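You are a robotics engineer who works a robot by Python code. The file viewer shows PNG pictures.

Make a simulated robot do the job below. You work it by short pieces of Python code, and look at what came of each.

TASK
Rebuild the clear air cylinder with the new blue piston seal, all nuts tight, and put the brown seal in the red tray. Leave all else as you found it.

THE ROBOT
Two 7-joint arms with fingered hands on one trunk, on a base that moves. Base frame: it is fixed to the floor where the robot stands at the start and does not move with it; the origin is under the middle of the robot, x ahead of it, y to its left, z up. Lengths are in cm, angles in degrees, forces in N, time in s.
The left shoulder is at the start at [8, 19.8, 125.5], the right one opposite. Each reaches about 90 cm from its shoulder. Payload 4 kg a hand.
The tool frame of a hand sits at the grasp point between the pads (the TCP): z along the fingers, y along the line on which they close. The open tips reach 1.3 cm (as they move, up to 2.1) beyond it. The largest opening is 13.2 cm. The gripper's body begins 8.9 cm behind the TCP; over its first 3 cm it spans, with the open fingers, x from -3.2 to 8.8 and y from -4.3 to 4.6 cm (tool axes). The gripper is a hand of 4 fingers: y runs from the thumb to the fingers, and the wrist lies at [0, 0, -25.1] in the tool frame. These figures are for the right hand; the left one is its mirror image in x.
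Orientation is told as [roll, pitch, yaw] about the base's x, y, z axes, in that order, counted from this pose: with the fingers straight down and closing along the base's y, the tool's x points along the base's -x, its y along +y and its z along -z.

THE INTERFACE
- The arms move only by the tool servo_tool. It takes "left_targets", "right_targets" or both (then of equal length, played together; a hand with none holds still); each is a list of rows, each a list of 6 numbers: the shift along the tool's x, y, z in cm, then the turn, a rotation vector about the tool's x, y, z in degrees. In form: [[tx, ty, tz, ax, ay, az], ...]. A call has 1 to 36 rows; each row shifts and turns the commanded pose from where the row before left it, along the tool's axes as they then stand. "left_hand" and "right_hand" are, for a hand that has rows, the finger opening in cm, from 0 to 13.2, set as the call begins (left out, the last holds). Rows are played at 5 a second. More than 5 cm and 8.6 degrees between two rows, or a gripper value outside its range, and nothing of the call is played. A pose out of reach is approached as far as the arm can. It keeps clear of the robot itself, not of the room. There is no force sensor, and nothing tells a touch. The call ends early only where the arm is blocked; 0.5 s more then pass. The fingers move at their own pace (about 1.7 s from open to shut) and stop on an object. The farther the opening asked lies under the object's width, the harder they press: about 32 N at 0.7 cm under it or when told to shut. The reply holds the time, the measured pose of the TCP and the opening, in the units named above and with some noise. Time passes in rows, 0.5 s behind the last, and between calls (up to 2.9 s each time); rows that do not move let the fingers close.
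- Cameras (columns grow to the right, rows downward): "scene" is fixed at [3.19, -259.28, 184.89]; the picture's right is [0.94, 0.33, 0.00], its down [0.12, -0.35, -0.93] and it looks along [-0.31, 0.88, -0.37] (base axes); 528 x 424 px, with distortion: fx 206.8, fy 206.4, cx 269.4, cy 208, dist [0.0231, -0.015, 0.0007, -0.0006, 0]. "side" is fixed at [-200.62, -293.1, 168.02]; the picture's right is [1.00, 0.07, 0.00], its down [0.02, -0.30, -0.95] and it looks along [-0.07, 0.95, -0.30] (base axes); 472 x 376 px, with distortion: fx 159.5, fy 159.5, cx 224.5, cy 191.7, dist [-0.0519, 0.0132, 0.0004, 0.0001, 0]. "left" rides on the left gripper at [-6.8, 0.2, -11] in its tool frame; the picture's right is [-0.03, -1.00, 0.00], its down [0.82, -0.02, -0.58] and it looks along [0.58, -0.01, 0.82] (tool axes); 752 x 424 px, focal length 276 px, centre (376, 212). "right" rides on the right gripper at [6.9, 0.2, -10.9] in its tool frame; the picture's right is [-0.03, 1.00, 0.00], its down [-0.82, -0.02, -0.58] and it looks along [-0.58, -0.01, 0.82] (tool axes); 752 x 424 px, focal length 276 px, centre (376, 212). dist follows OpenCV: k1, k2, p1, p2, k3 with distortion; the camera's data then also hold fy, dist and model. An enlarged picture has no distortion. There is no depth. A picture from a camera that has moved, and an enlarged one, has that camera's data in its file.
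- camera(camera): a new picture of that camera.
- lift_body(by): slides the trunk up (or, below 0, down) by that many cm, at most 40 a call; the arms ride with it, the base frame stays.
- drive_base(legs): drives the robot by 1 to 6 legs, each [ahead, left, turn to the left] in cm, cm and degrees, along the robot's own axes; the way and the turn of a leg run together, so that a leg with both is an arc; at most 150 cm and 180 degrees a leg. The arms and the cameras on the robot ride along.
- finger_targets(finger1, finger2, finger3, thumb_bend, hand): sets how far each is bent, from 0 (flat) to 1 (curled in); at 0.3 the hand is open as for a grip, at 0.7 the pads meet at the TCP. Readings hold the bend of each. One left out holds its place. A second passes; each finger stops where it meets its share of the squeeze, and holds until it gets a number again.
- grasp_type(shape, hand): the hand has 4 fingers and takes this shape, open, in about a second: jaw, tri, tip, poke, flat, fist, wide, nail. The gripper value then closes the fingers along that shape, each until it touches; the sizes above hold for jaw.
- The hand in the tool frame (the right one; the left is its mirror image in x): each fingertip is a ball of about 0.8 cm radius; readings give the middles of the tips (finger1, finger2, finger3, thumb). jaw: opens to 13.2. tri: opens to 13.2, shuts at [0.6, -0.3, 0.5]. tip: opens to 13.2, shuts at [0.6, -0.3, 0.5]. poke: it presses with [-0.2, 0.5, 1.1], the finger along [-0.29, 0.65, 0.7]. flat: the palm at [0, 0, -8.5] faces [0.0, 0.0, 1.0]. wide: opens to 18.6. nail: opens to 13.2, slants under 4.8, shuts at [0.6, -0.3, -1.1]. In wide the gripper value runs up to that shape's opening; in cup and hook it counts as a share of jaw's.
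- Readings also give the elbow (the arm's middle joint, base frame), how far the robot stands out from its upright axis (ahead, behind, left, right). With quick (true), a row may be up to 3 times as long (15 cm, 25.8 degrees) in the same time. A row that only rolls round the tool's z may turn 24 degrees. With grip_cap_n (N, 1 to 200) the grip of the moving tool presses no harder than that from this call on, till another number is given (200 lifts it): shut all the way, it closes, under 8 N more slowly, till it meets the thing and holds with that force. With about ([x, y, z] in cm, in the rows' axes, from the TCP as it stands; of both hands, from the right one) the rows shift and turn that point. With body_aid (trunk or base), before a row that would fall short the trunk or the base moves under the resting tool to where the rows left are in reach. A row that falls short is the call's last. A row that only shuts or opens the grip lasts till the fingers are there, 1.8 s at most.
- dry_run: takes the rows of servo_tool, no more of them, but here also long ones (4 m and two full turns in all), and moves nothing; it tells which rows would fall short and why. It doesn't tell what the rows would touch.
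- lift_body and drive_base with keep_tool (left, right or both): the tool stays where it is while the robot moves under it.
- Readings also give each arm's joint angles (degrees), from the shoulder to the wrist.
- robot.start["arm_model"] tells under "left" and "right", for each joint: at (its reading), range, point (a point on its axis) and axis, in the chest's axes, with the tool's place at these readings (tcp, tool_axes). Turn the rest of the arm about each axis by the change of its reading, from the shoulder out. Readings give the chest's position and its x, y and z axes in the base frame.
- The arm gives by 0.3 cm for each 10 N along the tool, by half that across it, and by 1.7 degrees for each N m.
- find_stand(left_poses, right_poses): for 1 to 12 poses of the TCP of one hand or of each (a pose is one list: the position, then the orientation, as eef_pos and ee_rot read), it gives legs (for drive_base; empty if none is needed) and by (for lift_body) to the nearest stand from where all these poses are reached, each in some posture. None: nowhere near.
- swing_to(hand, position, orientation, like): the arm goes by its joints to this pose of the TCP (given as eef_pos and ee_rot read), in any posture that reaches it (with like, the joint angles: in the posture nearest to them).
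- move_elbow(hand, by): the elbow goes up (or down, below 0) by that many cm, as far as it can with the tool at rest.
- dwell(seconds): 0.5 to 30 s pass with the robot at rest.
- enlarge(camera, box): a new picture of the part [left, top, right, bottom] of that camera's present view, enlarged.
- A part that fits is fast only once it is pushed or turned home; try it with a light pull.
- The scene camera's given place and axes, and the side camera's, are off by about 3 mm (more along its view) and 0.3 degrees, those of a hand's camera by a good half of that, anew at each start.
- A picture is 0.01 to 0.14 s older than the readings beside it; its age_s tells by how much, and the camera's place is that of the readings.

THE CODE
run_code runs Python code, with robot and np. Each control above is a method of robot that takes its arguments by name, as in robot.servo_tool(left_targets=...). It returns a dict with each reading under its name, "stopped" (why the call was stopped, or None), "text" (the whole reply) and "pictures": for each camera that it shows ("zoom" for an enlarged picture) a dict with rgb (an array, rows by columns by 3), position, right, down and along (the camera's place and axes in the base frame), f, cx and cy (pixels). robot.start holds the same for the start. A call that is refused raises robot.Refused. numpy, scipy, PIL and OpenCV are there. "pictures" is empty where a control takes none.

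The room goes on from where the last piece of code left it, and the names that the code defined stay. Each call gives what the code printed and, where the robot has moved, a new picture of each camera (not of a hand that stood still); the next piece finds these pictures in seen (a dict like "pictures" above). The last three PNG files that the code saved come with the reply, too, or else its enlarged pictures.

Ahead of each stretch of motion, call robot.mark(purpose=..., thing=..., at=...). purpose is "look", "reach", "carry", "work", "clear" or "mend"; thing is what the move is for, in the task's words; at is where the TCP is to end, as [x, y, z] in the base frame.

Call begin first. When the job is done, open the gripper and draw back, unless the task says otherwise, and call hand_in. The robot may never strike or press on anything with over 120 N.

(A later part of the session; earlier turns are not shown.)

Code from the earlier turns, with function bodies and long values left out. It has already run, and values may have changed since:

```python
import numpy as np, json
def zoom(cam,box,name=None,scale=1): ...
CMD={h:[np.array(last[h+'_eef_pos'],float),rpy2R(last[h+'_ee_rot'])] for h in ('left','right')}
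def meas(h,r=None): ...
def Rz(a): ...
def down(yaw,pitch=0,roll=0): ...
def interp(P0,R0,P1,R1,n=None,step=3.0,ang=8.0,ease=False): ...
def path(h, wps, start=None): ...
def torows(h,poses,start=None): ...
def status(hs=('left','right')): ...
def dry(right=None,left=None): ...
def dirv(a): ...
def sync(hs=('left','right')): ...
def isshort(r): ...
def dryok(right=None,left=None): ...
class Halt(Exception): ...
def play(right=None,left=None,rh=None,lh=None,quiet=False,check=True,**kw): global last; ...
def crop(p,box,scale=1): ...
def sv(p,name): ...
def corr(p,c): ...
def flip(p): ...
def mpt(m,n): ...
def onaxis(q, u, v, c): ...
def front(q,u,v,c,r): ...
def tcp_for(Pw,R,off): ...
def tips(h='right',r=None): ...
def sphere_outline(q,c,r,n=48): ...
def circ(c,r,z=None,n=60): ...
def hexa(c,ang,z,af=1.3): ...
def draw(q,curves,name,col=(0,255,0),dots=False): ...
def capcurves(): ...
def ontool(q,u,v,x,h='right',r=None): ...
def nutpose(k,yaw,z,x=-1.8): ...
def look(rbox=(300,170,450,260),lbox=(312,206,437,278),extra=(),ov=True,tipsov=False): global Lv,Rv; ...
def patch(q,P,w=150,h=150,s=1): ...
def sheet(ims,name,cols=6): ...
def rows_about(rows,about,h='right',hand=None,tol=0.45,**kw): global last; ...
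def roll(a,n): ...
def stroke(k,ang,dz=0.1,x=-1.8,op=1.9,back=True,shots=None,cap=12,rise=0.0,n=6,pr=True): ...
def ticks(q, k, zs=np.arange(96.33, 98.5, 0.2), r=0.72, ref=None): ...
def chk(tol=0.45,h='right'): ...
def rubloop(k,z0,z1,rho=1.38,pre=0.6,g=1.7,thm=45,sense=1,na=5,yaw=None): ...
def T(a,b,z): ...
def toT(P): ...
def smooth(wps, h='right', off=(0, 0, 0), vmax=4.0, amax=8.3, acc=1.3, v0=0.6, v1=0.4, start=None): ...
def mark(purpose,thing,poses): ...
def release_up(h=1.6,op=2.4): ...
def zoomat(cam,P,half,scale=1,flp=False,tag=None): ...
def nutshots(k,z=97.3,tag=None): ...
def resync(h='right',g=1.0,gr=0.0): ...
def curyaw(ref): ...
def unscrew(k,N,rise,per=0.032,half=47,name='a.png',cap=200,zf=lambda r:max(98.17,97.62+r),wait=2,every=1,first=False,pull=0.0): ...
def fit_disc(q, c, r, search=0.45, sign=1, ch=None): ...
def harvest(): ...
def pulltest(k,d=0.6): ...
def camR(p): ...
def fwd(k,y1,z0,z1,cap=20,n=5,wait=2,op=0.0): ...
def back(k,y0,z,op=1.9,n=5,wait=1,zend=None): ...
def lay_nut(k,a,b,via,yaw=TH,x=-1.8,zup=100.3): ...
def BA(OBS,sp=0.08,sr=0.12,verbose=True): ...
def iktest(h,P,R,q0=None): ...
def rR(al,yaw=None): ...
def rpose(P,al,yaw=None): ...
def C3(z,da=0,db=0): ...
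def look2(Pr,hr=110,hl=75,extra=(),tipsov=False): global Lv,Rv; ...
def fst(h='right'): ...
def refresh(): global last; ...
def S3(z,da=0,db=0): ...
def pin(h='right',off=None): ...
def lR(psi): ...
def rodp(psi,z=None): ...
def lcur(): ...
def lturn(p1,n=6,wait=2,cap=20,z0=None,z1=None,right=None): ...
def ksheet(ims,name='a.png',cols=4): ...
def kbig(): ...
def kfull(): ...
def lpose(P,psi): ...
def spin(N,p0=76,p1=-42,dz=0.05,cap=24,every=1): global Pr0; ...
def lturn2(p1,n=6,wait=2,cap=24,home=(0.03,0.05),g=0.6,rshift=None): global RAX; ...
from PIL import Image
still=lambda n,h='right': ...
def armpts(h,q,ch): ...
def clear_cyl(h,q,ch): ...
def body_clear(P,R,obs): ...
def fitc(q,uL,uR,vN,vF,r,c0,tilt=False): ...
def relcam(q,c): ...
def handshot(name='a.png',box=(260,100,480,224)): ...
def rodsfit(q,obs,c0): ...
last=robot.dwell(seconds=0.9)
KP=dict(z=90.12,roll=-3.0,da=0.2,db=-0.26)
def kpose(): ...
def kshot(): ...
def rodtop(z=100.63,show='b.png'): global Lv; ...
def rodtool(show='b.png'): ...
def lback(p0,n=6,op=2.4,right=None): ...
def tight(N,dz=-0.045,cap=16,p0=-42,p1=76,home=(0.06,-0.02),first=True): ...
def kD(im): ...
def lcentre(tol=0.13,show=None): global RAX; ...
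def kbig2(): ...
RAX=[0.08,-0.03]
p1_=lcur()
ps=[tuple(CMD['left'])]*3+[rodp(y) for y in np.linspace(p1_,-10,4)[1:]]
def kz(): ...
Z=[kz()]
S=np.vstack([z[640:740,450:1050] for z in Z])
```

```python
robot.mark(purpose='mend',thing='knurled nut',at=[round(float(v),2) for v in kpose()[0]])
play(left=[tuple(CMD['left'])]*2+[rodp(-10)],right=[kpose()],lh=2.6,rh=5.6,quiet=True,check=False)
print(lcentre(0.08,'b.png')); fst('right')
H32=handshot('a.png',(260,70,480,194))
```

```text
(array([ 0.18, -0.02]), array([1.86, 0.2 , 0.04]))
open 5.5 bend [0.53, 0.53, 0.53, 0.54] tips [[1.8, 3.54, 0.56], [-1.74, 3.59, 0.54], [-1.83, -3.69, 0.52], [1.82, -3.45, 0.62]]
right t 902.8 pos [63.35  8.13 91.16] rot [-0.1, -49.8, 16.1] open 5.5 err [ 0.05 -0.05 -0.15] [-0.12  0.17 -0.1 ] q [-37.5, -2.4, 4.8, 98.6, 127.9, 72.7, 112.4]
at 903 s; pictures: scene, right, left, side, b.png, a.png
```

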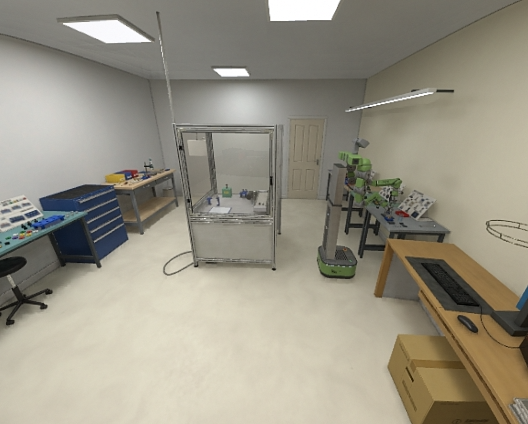

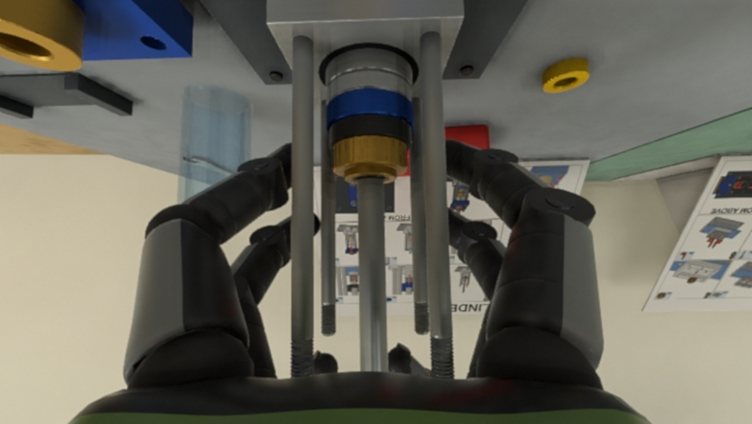

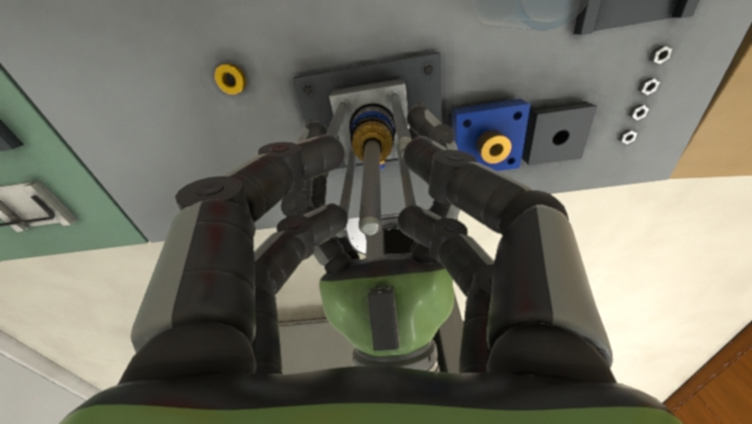

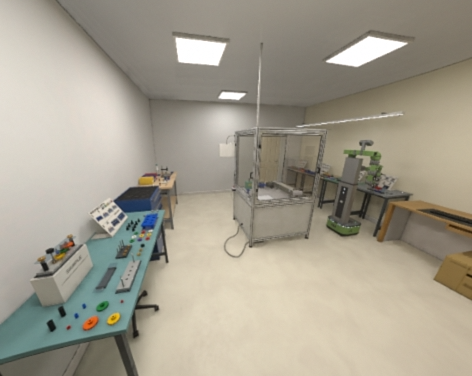

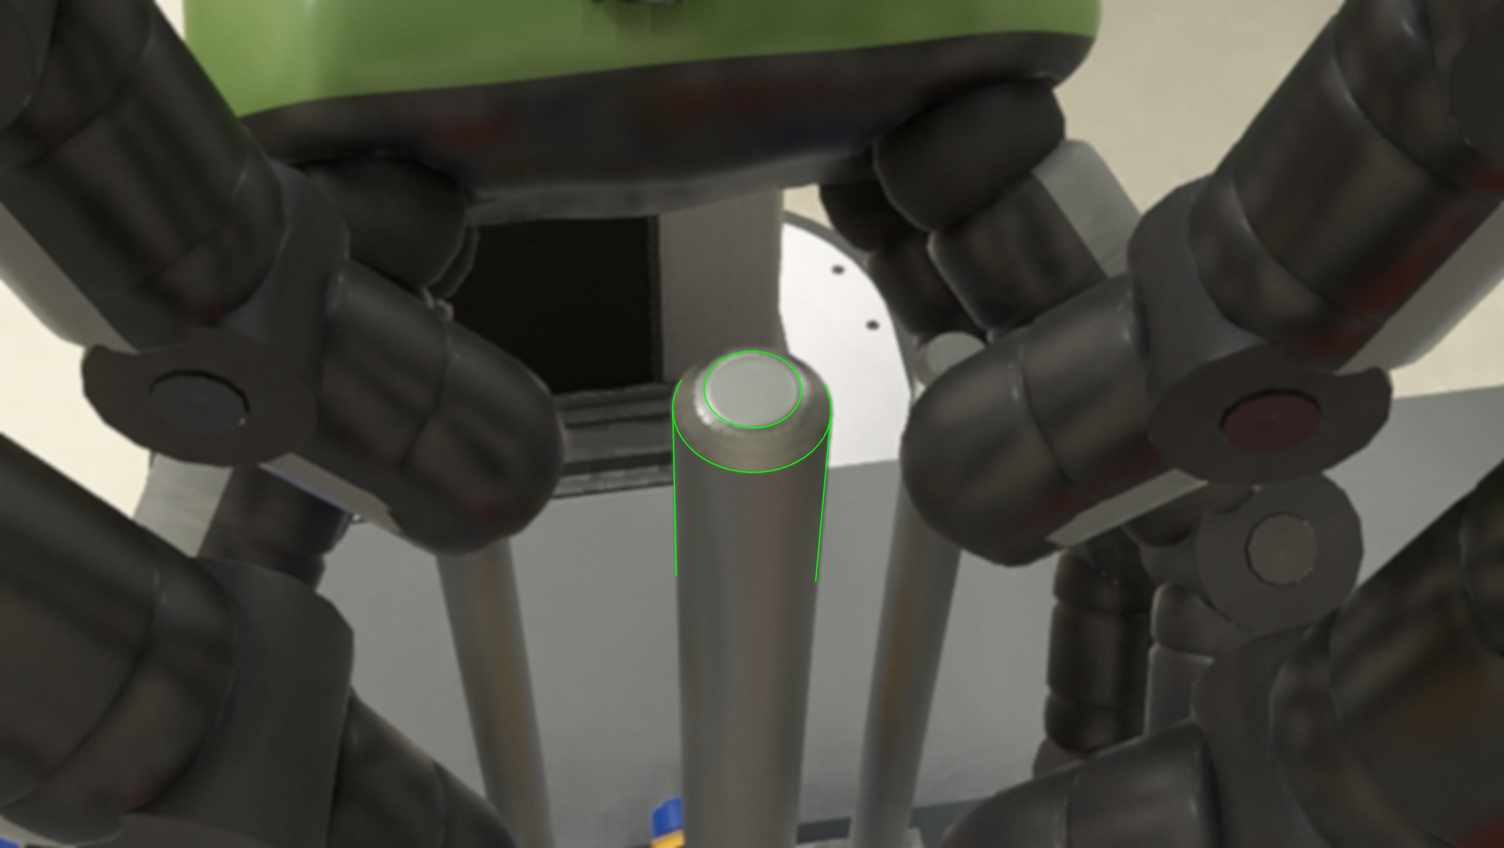

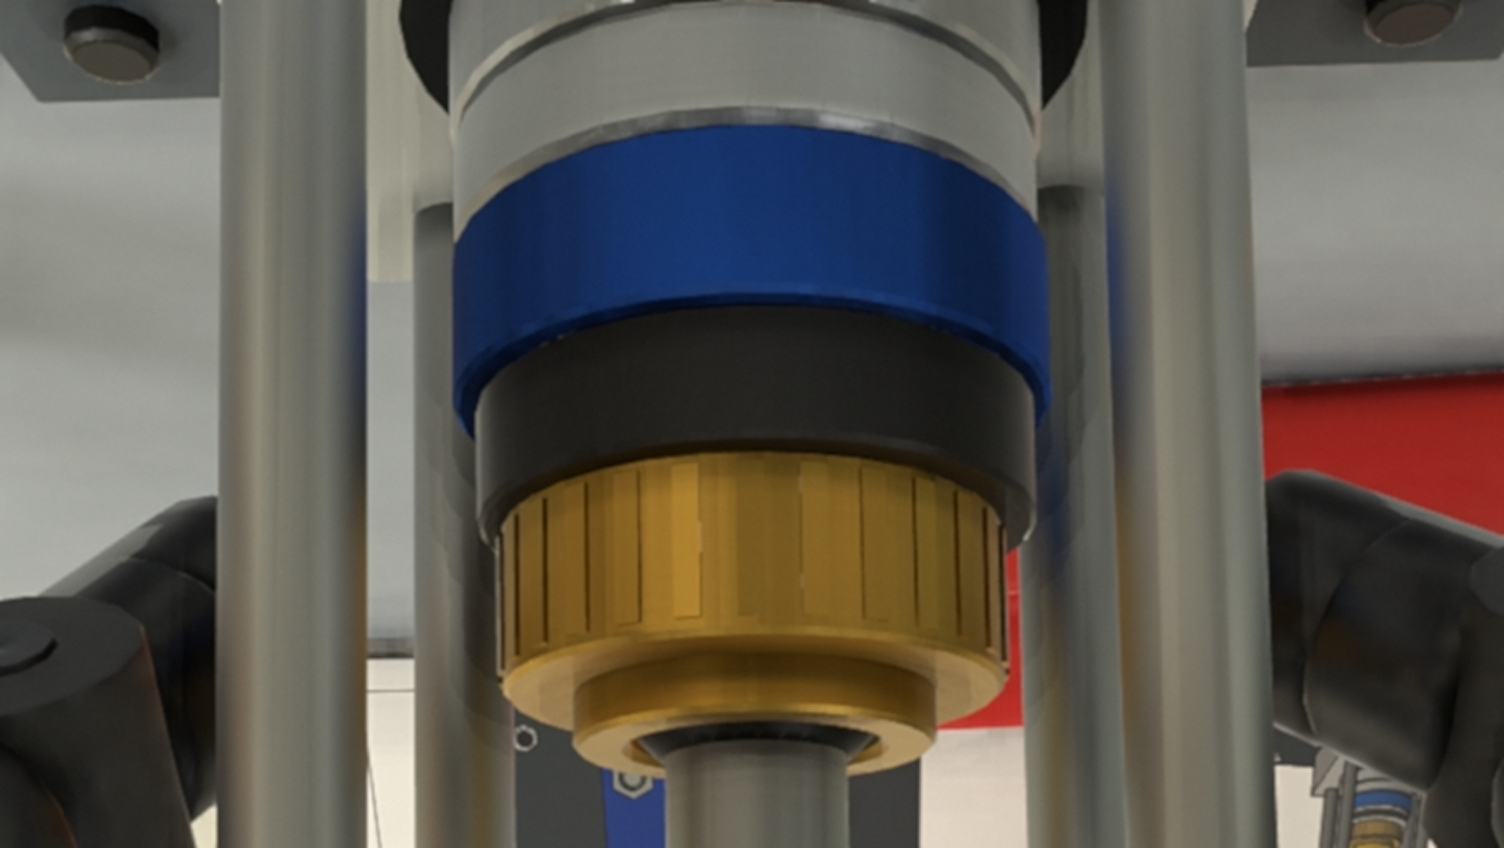

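```python
robot.mark(purpose='work',thing='knurled nut',at=[round(float(v),2) for v in rodp(30)[0]])
KP.update(db=0.03)
play(left=[rodp(-10)],lh=0.0,grip_cap_n=26,quiet=True,check=False)
play(right=[kpose()]*3,rh=0.0,grip_cap_n=18,quiet=True,check=False); print(last['right_fingertips'])
last=robot.finger_targets(finger2=0.5,finger3=0.5,hand='right')
fst('right'); fst('left')
Z=[kz()]; Image.fromarray(Z[0]).save('a.png')
```

```text
[[1.77, 2.31, 0.65], [-1.81, 3.61, 0.61], [-1.77, -3.52, 0.65], [1.79, -2.45, 0.7]]
open 3.2 bend [0.6, 0.5, 0.5, 0.62] tips [[1.77, 2.31, 0.65], [-1.77, 4.12, 0.52], [-1.79, -4.16, 0.49], [1.79, -2.45, 0.7]]
right t 906.9 pos [63.32  8.19 91.34] rot [0.4, -49.7, 15.9] open 3.2 err [0.01 0.06 0.03] [0.17 0.36 0.09] q [-37.4, -2.6, 4.9, 98.9, 128.2, 72.7, 112.3]
open 0.2 bend [0.71, 0.68, 0.69, 0.7] tips [[-1.81, 0.62, 0.41], [1.86, 1.25, 0.42], [1.8, -0.87, 0.58], [-1.83, -0.79, 0.44]]
left t 906.9 pos [ 64.47   7.92 100.58] rot [0.1, 0.1, 6.1] open 0.2 err [ 0.01 -0.08 -0.07] [ 0.09  0.11 -0.02] q [-22.1, 11.7, 69.0, 21.4, 134.2, 127.9, -123.5]
at 907 s; pictures: scene, right, left, side, a.png
```

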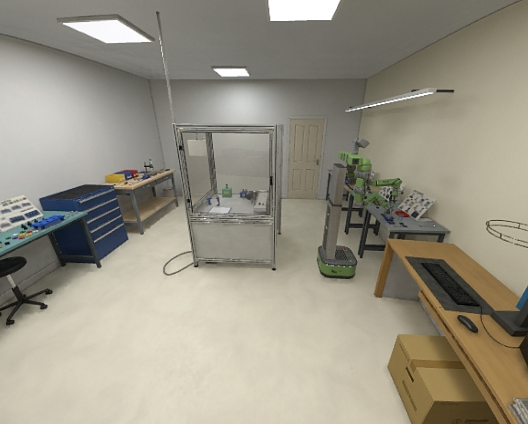

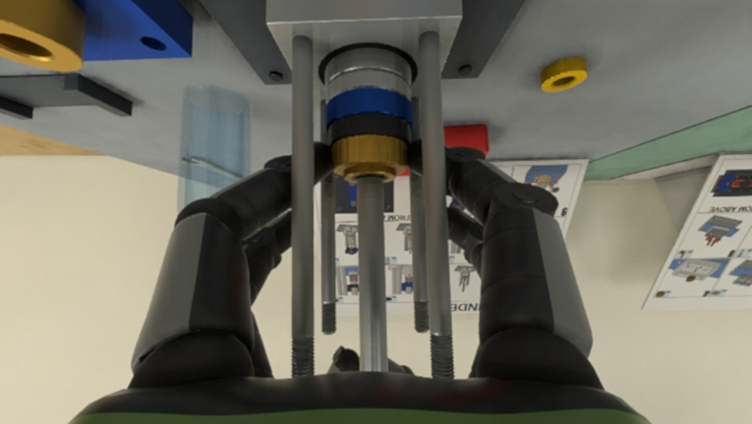

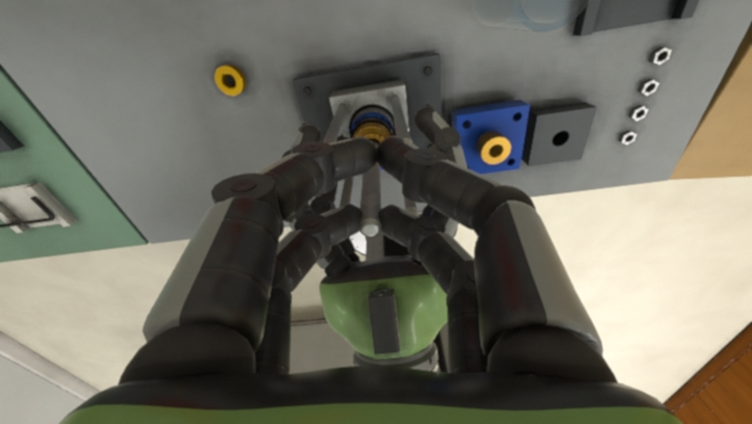

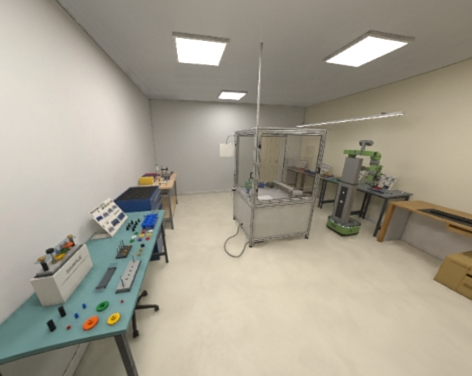

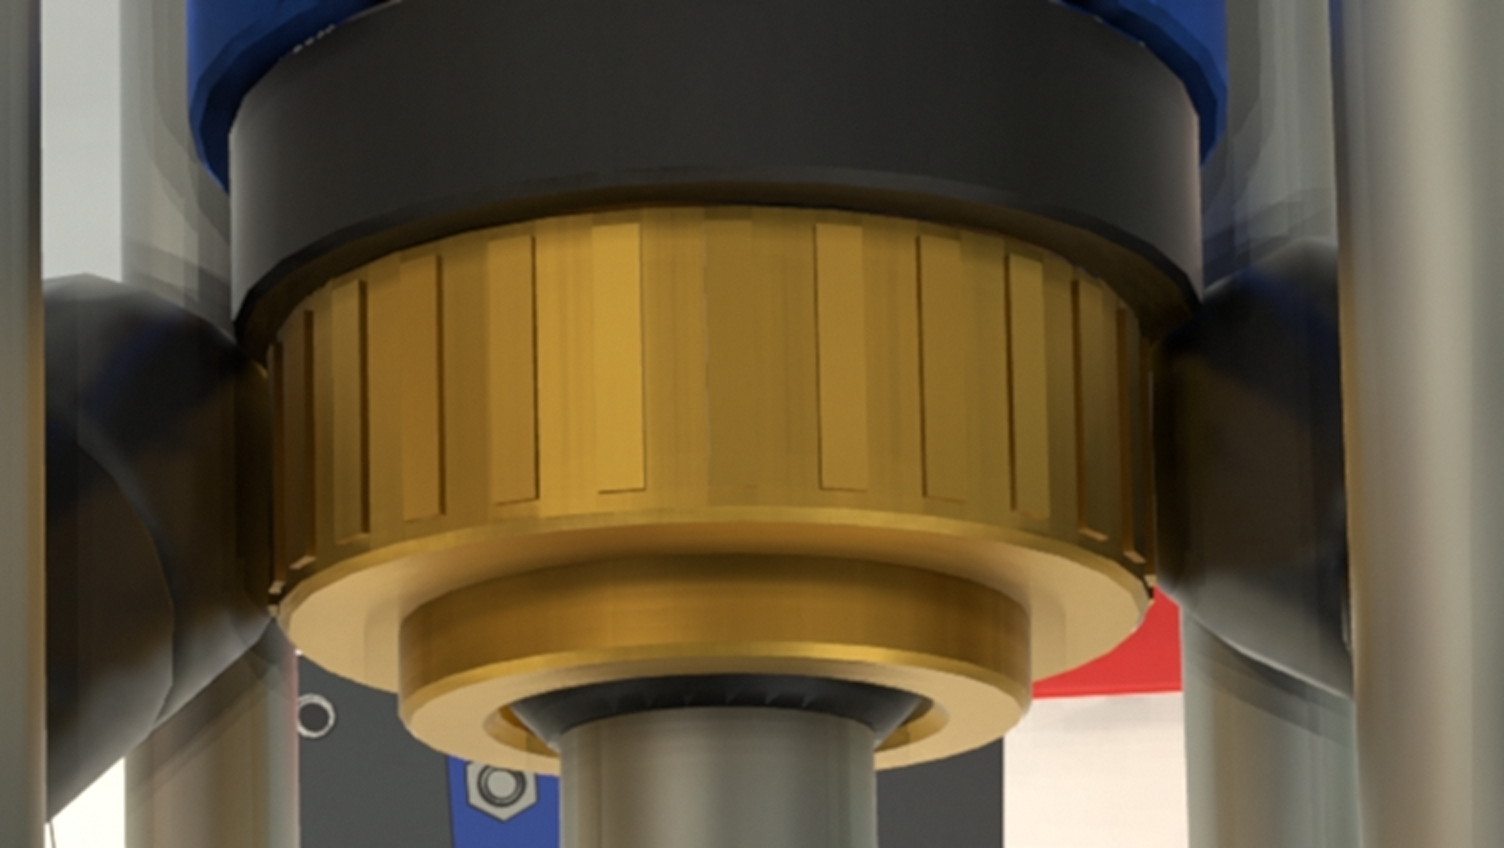

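```python
def steps(ys):
    Z=[kz()]
    for y in ys:
        play(left=[rodp(y)],quiet=True,check=False); Z.append(kz())
        ft=last['left_fingertips']; fr=last['right_fingertips']; g=ft[1][1]-ft[2][1]
        print(y,round(g,2),last['left_ee_rot'][2],last['right_ee_rot'],fr[0],fr[3],(meas('right')[0]-CMD['right'][0]).round(2))
        if g<1.5: break
    S=np.vstack([z[330:390,200:1300] for z in Z]); Image.fromarray(S).save('a.png')
    S=np.vstack([z[660:730,480:980] for z in Z]); S=np.clip(S.astype(float)*3.0-30,0,255).astype(np.uint8); Image.fromarray(S).resize((1000,2*S.shape[0]),Image.LANCZOS).save('c.png')
    Image.fromarray(Z[-1]).save('b.png'); return Z
Z=steps([-6,-2,2,6,10])
```

```text
-6 2.12 9.8 [0.4, -49.7, 16.0] [1.77, 2.31, 0.65] [1.79, -2.45, 0.7] [0.01 0.06 0.03]
-2 2.12 14.0 [0.4, -49.7, 16.0] [1.77, 2.31, 0.65] [1.79, -2.45, 0.7] [-0.    0.07  0.02]
2 2.12 17.9 [0.4, -49.7, 16.0] [1.77, 2.31, 0.65] [1.79, -2.45, 0.7] [-0.01  0.08  0.03]
6 2.12 22.0 [0.4, -49.8, 16.1] [1.77, 2.31, 0.65] [1.74, -2.46, 0.68] [-0.08  0.14 -0.  ]
10 2.12 25.9 [0.4, -49.8, 16.1] [1.77, 2.31, 0.65] [1.74, -2.46, 0.68] [-0.09  0.14  0.01]
at 910 s; pictures: scene, left, side, a.png, c.png, b.png
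```

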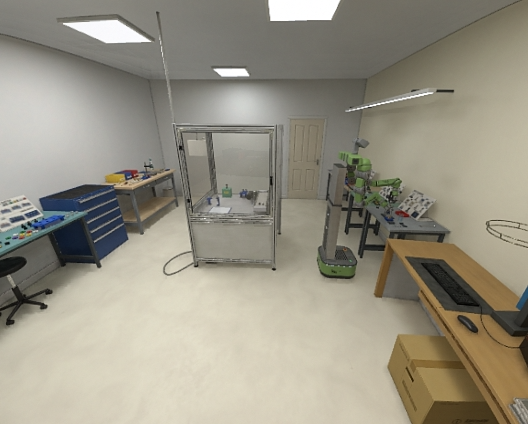

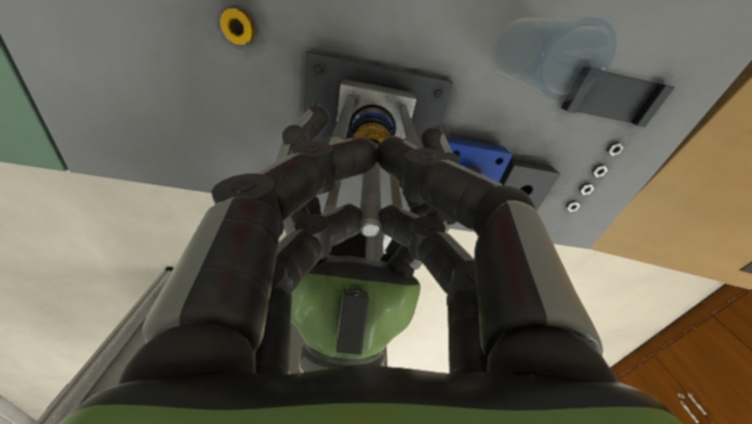

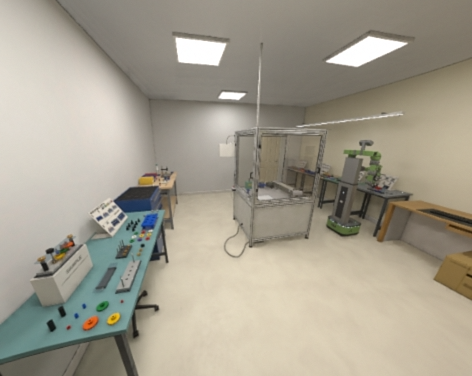

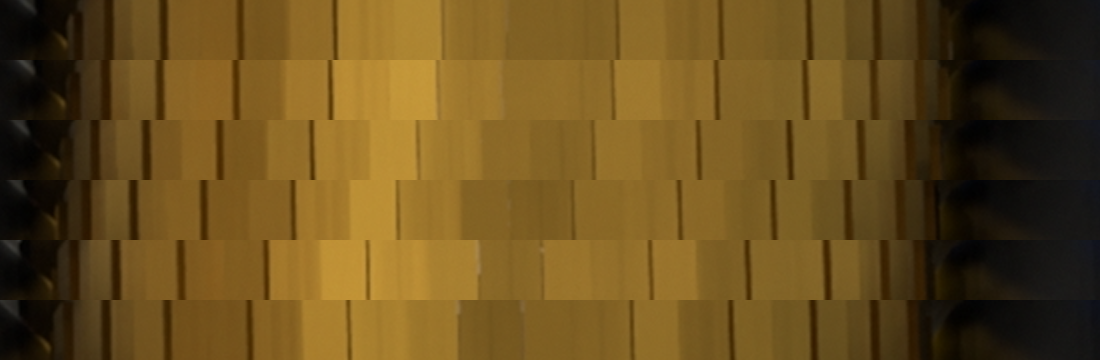

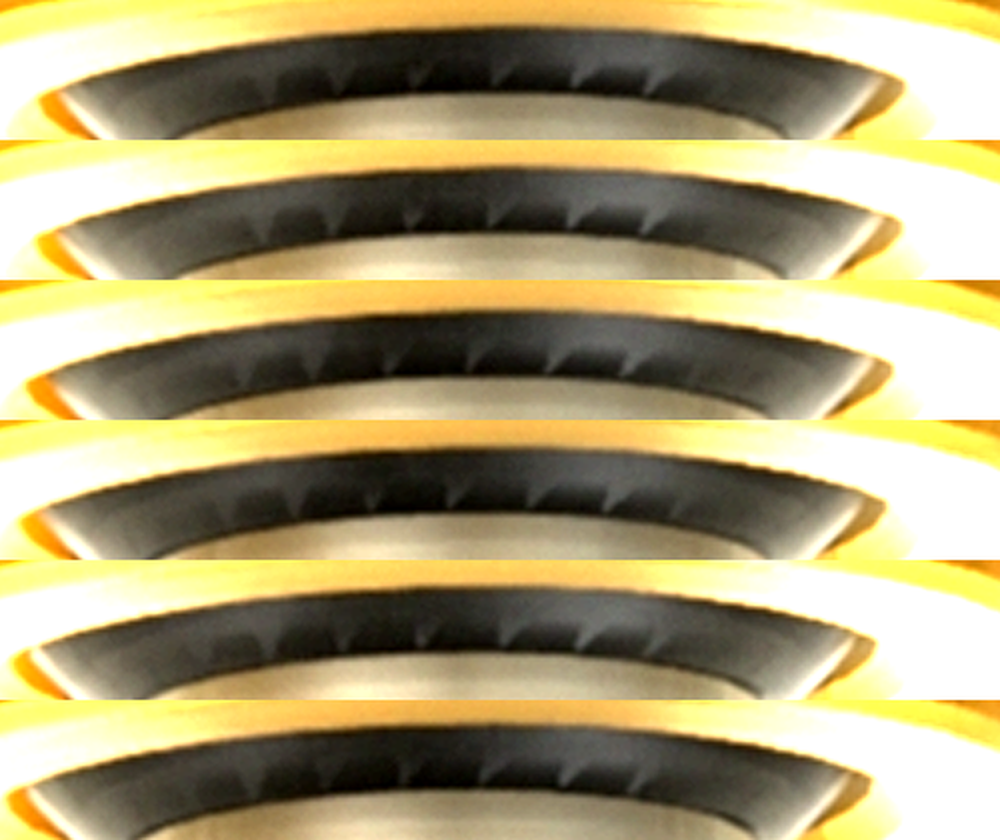

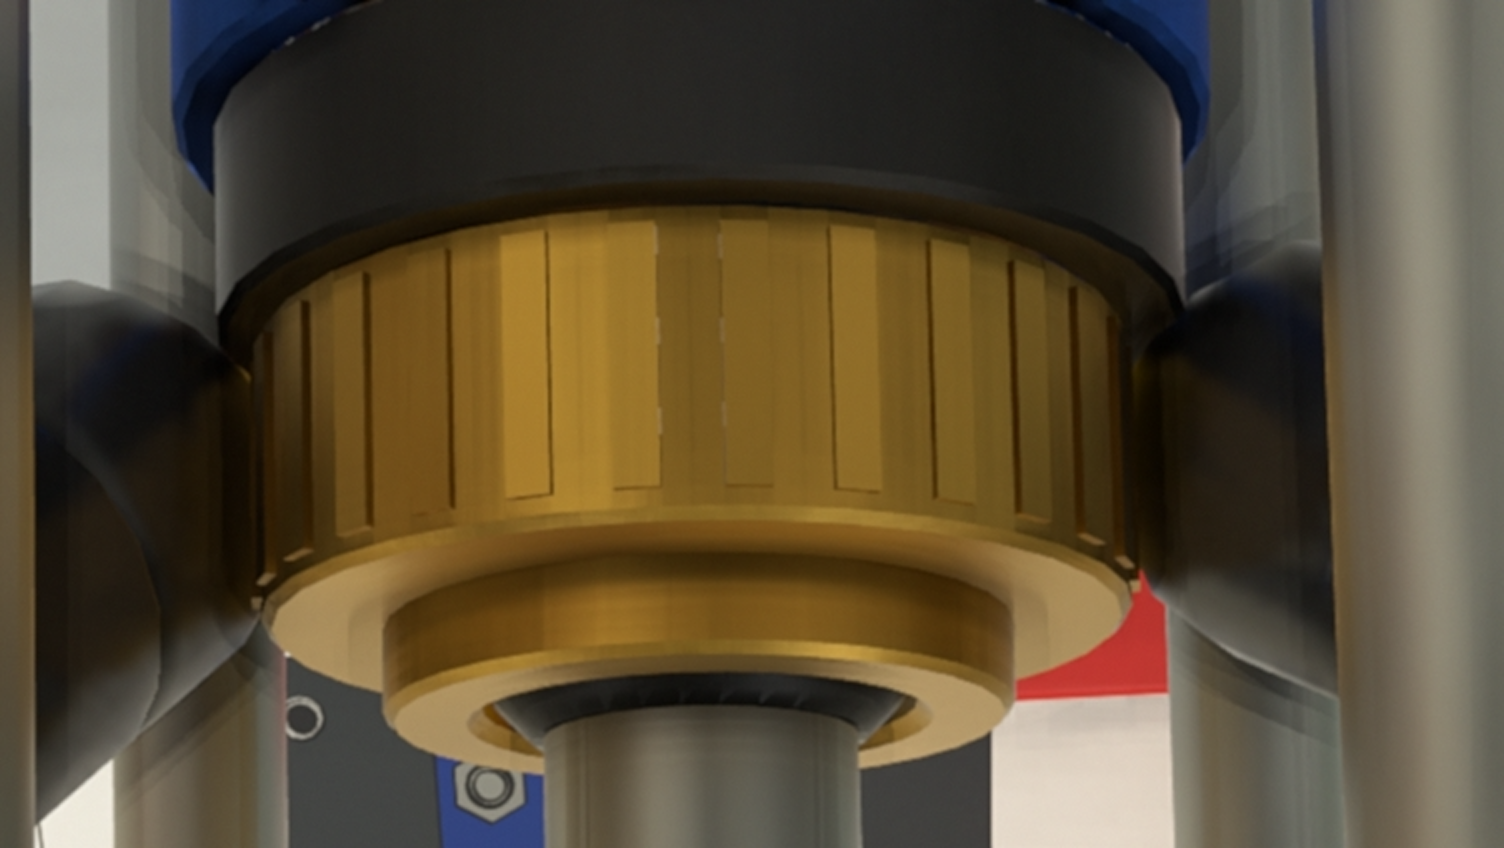

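```python
import inspect
print(KP,RAX)
status()
```

```text
{'z': 89.45, 'roll': 0, 'da': 0.31, 'db': 0.03} [np.float64(0.2367181162735714), np.float64(-0.11910349056946881)]
left t 909.7 pos [ 64.26   8.59 100.52] rot [-0.1, -0.1, 25.9] open 0.2 err [-0.04  0.01 -0.13] [-0.05 -0.13 -0.22] q [-21.4, 11.1, 67.0, 25.5, 132.8, 130.1, -105.8]
right t 909.7 pos [63.22  8.27 91.32] rot [0.4, -49.8, 16.1] open 3.25 err [-0.09  0.14  0.01] [0.19 0.26 0.29] q [-37.4, -2.6, 4.9, 99.0, 128.5, 72.5, 112.1]
at 910 s; pictures: none, as the robot has not moved
```

```python
fst('right'); fst('left')
for c in ['right','left','scene']:
    r=robot.camera(camera=c)
    Image.fromarray(r['pictures'][c]['rgb']).save(c+'.png')
```

```text
open 3.25 bend [0.61, 0.5, 0.5, 0.62] tips [[1.77, 2.31, 0.65], [-1.77, 4.12, 0.52], [-1.79, -4.16, 0.49], [1.74, -2.46, 0.68]]
right t 909.7 pos [63.22  8.27 91.32] rot [0.4, -49.8, 16.1] open 3.25 err [-0.09  0.14  0.01] [0.19 0.26 0.29] q [-37.4, -2.6, 4.9, 99.0, 128.5, 72.5, 112.1]
open 0.2 bend [0.71, 0.68, 0.69, 0.7] tips [[-1.81, 0.62, 0.41], [1.86, 1.25, 0.42], [1.8, -0.87, 0.58], [-1.83, -0.79, 0.44]]
left t 909.7 pos [ 64.26   8.59 100.52] rot [-0.1, -0.1, 25.9] open 0.2 err [-0.04  0.01 -0.13] [-0.05 -0.13 -0.22] q [-21.4, 11.1, 67.0, 25.5, 132.8, 130.1, -105.8]
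at 910 s; pictures: right.png, left.png, scene.png
```

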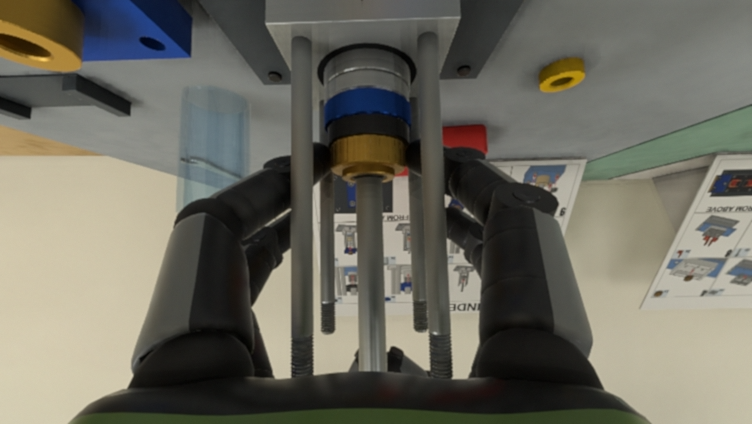

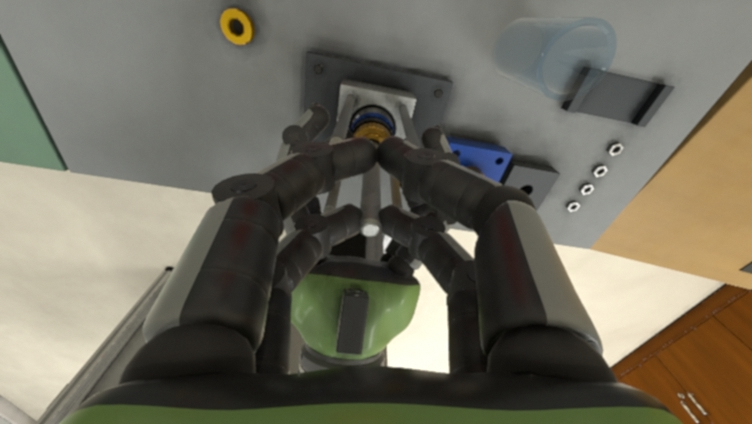

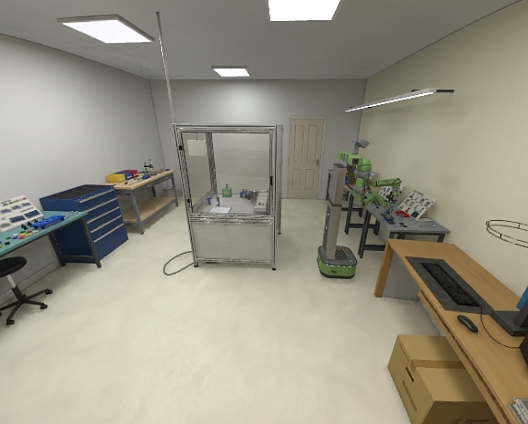

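```python
robot.mark(purpose='work',thing='knurled nut',at=[round(float(v),2) for v in rodp(30)[0]])
Z0=kz()
last=robot.finger_targets(finger1=0.635,thumb_bend=0.635,hand='right')
fst('right'); fst('left')
Z1=kz()
Image.fromarray(np.vstack([Z0,Z1])).resize((752,848)).save('a.png')
```

```text
open 3.32 bend [0.6, 0.5, 0.5, 0.62] tips [[1.8, 2.46, 0.59], [-1.77, 4.12, 0.52], [-1.79, -4.16, 0.49], [1.74, -2.38, 0.59]]
right t 910.6 pos [63.41  8.13 91.25] rot [-0.1, -49.9, 16.3] open 3.32 err [ 0.1  -0.   -0.06] [-0.09  0.08  0.1 ] q [-37.3, -2.5, 4.8, 98.8, 128.2, 72.5, 112.1]
open 0.2 bend [0.71, 0.68, 0.69, 0.7] tips [[-1.81, 0.62, 0.41], [1.86, 1.25, 0.42], [1.8, -0.87, 0.58], [-1.83, -0.79, 0.44]]
left t 910.6 pos [ 64.27   8.56 100.52] rot [0.0, 0.0, 25.9] open 0.2 err [-0.03 -0.02 -0.13] [ 0.    0.   -0.22] q [-21.4, 11.1, 67.0, 25.4, 132.8, 130.2, -105.9]
at 911 s; pictures: scene, side, a.png
```

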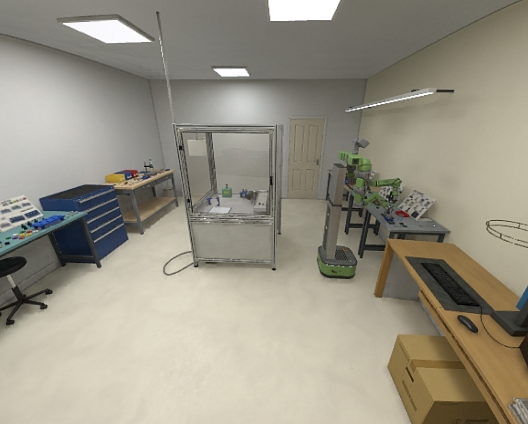

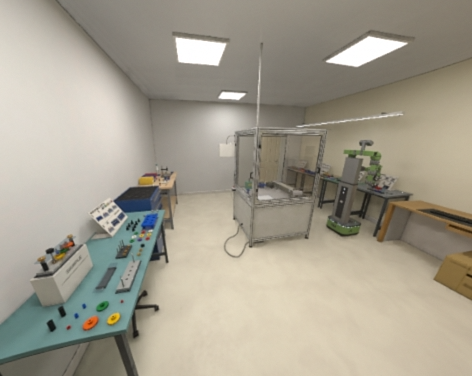

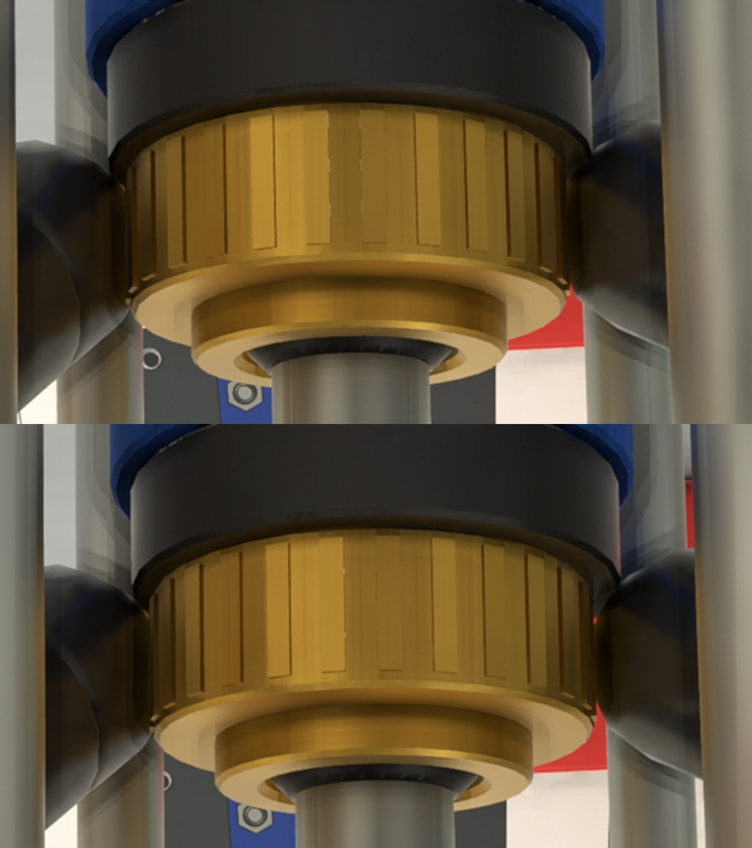

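```python
Z=steps([15,20,25,30])
```

```text
15 2.12 30.8 [-0.1, -49.9, 16.3] [1.77, 2.46, 0.63] [1.78, -2.37, 0.59] [ 0.1   0.04 -0.08]
20 2.12 35.9 [-0.1, -49.9, 16.3] [1.77, 2.46, 0.63] [1.78, -2.37, 0.59] [ 0.15  0.04 -0.09]
25 2.12 40.8 [0.2, -49.9, 16.1] [1.77, 2.46, 0.63] [1.78, -2.37, 0.59] [ 0.05  0.02 -0.11]
30 2.12 46.2 [0.2, -49.9, 16.1] [1.77, 2.46, 0.63] [1.78, -2.37, 0.59] [-0.06 -0.01 -0.15]
at 913 s; pictures: scene, left, side, a.png, c.png, b.png
```

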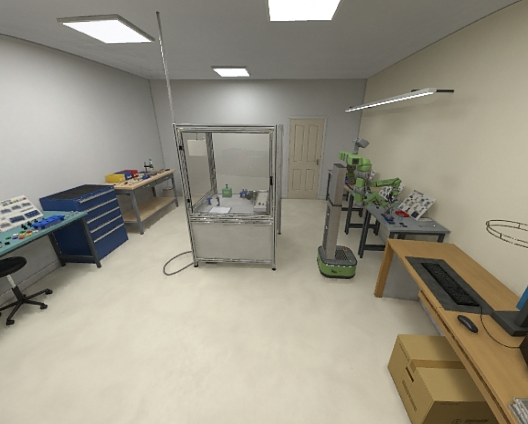

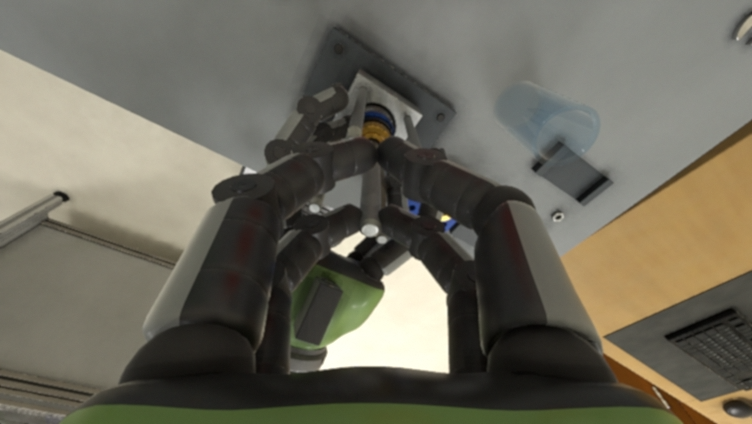

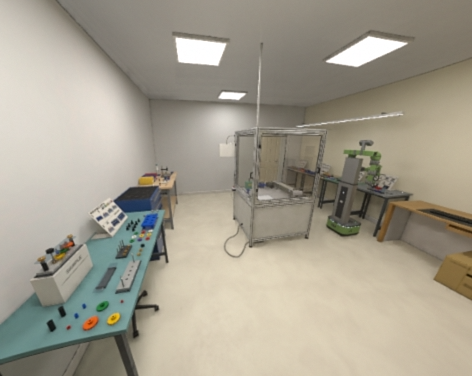

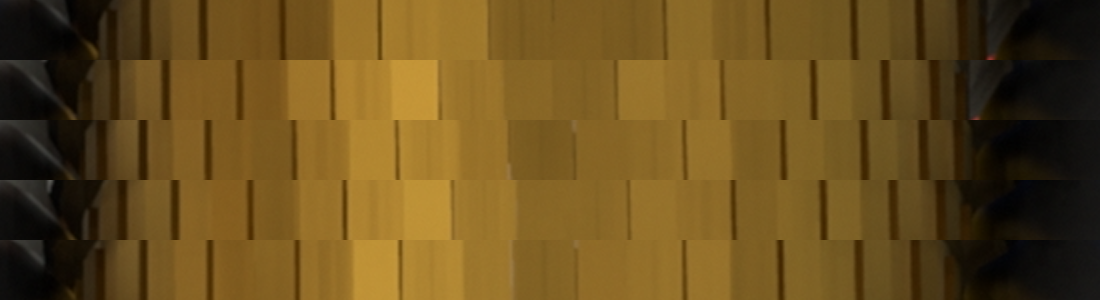

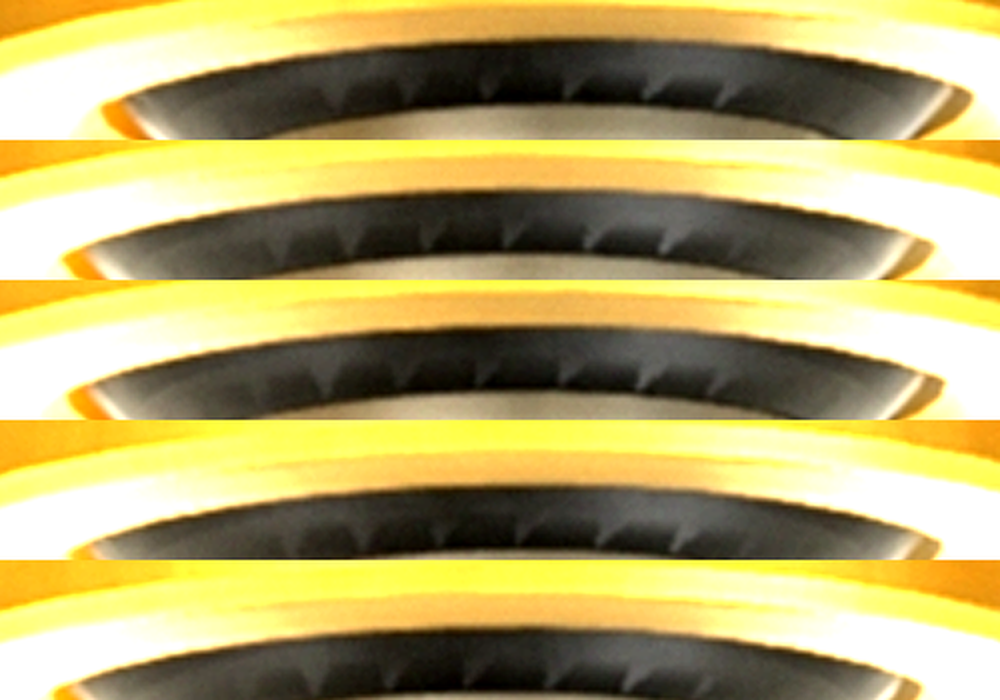

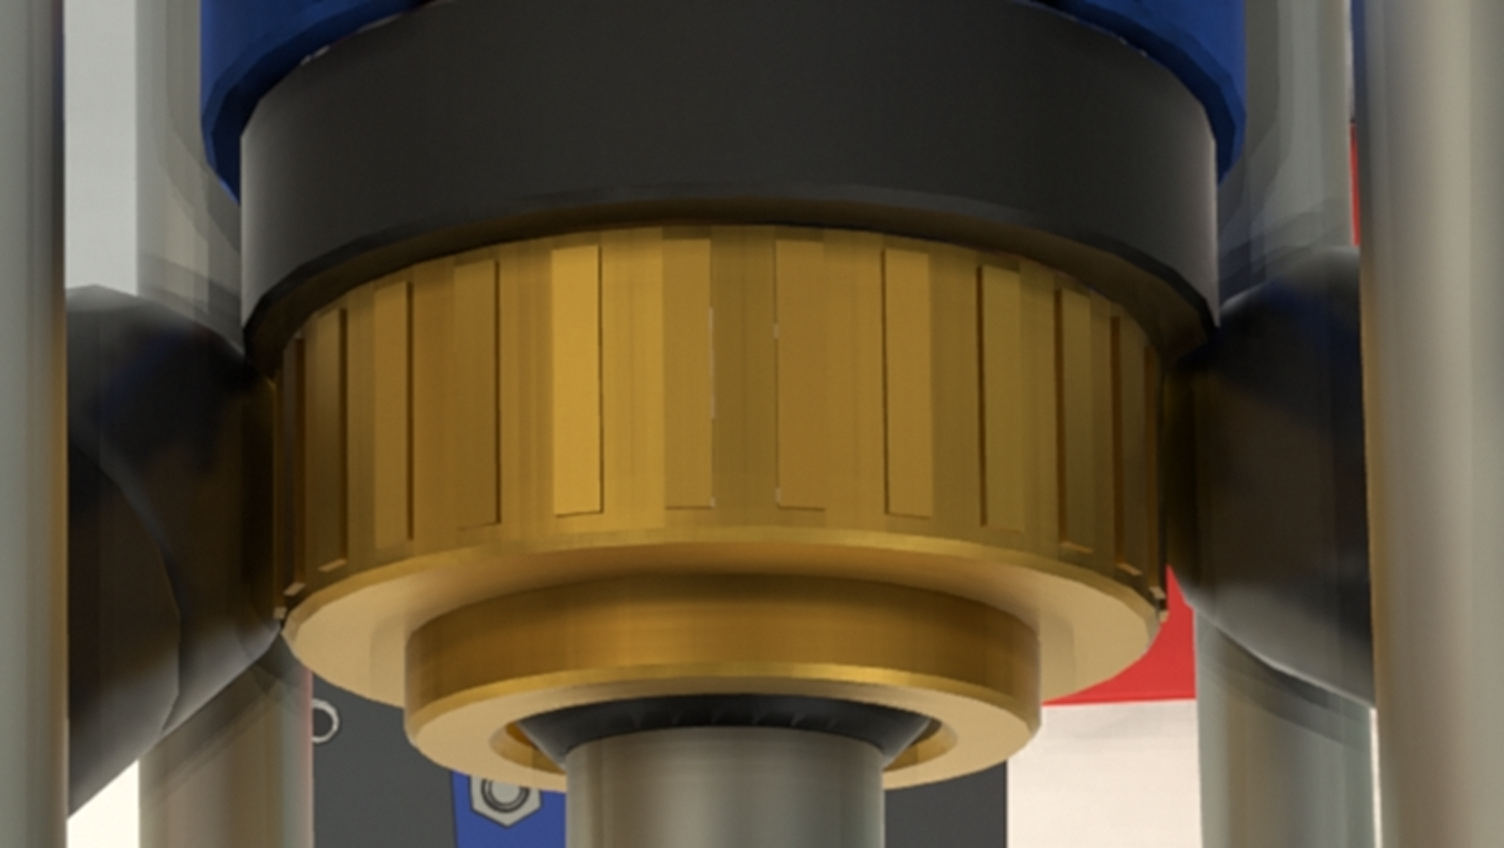

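```python
robot.mark(purpose='work',thing='knurled nut',at=[round(float(v),2) for v in rodp(45)[0]])
play(right=[tuple(CMD['right'])],grip_cap_n=36,quiet=True,check=False)
last=robot.finger_targets(finger1=0.64,thumb_bend=0.64,hand='right')
fst('right')
fr=last['right_fingertips']
if fr[0][1]-fr[3][1]>4.6: Z=steps([35,40,45])
else: Image.fromarray(kz()).save('b.png')
```

```text
open 3.22 bend [0.6, 0.5, 0.5, 0.62] tips [[1.77, 2.46, 0.63], [-1.77, 4.12, 0.52], [-1.79, -4.16, 0.49], [1.78, -2.35, 0.6]]
right t 914.5 pos [63.26  8.09 91.2 ] rot [0.2, -49.9, 16.0] open 3.22 err [-0.05 -0.04 -0.11] [0.1  0.13 0.03] q [-37.3, -2.6, 4.8, 98.9, 128.1, 72.7, 112.2]
35 2.12 51.1 [0.2, -49.9, 16.1] [1.77, 2.46, 0.63] [1.79, -2.3, 0.79] [-0.06 -0.01 -0.11]
40 2.12 55.8 [0.1, -49.9, 16.3] [1.78, 2.48, 0.49] [1.9, -2.18, 0.65] [ 0.04 -0.14 -0.  ]
45 2.12 60.8 [0.1, -49.8, 16.3] [1.78, 2.48, 0.49] [1.81, -2.28, 0.75] [-0.02 -0.22  0.07]
at 917 s; pictures: scene, left, side, a.png, c.png, b.png
```

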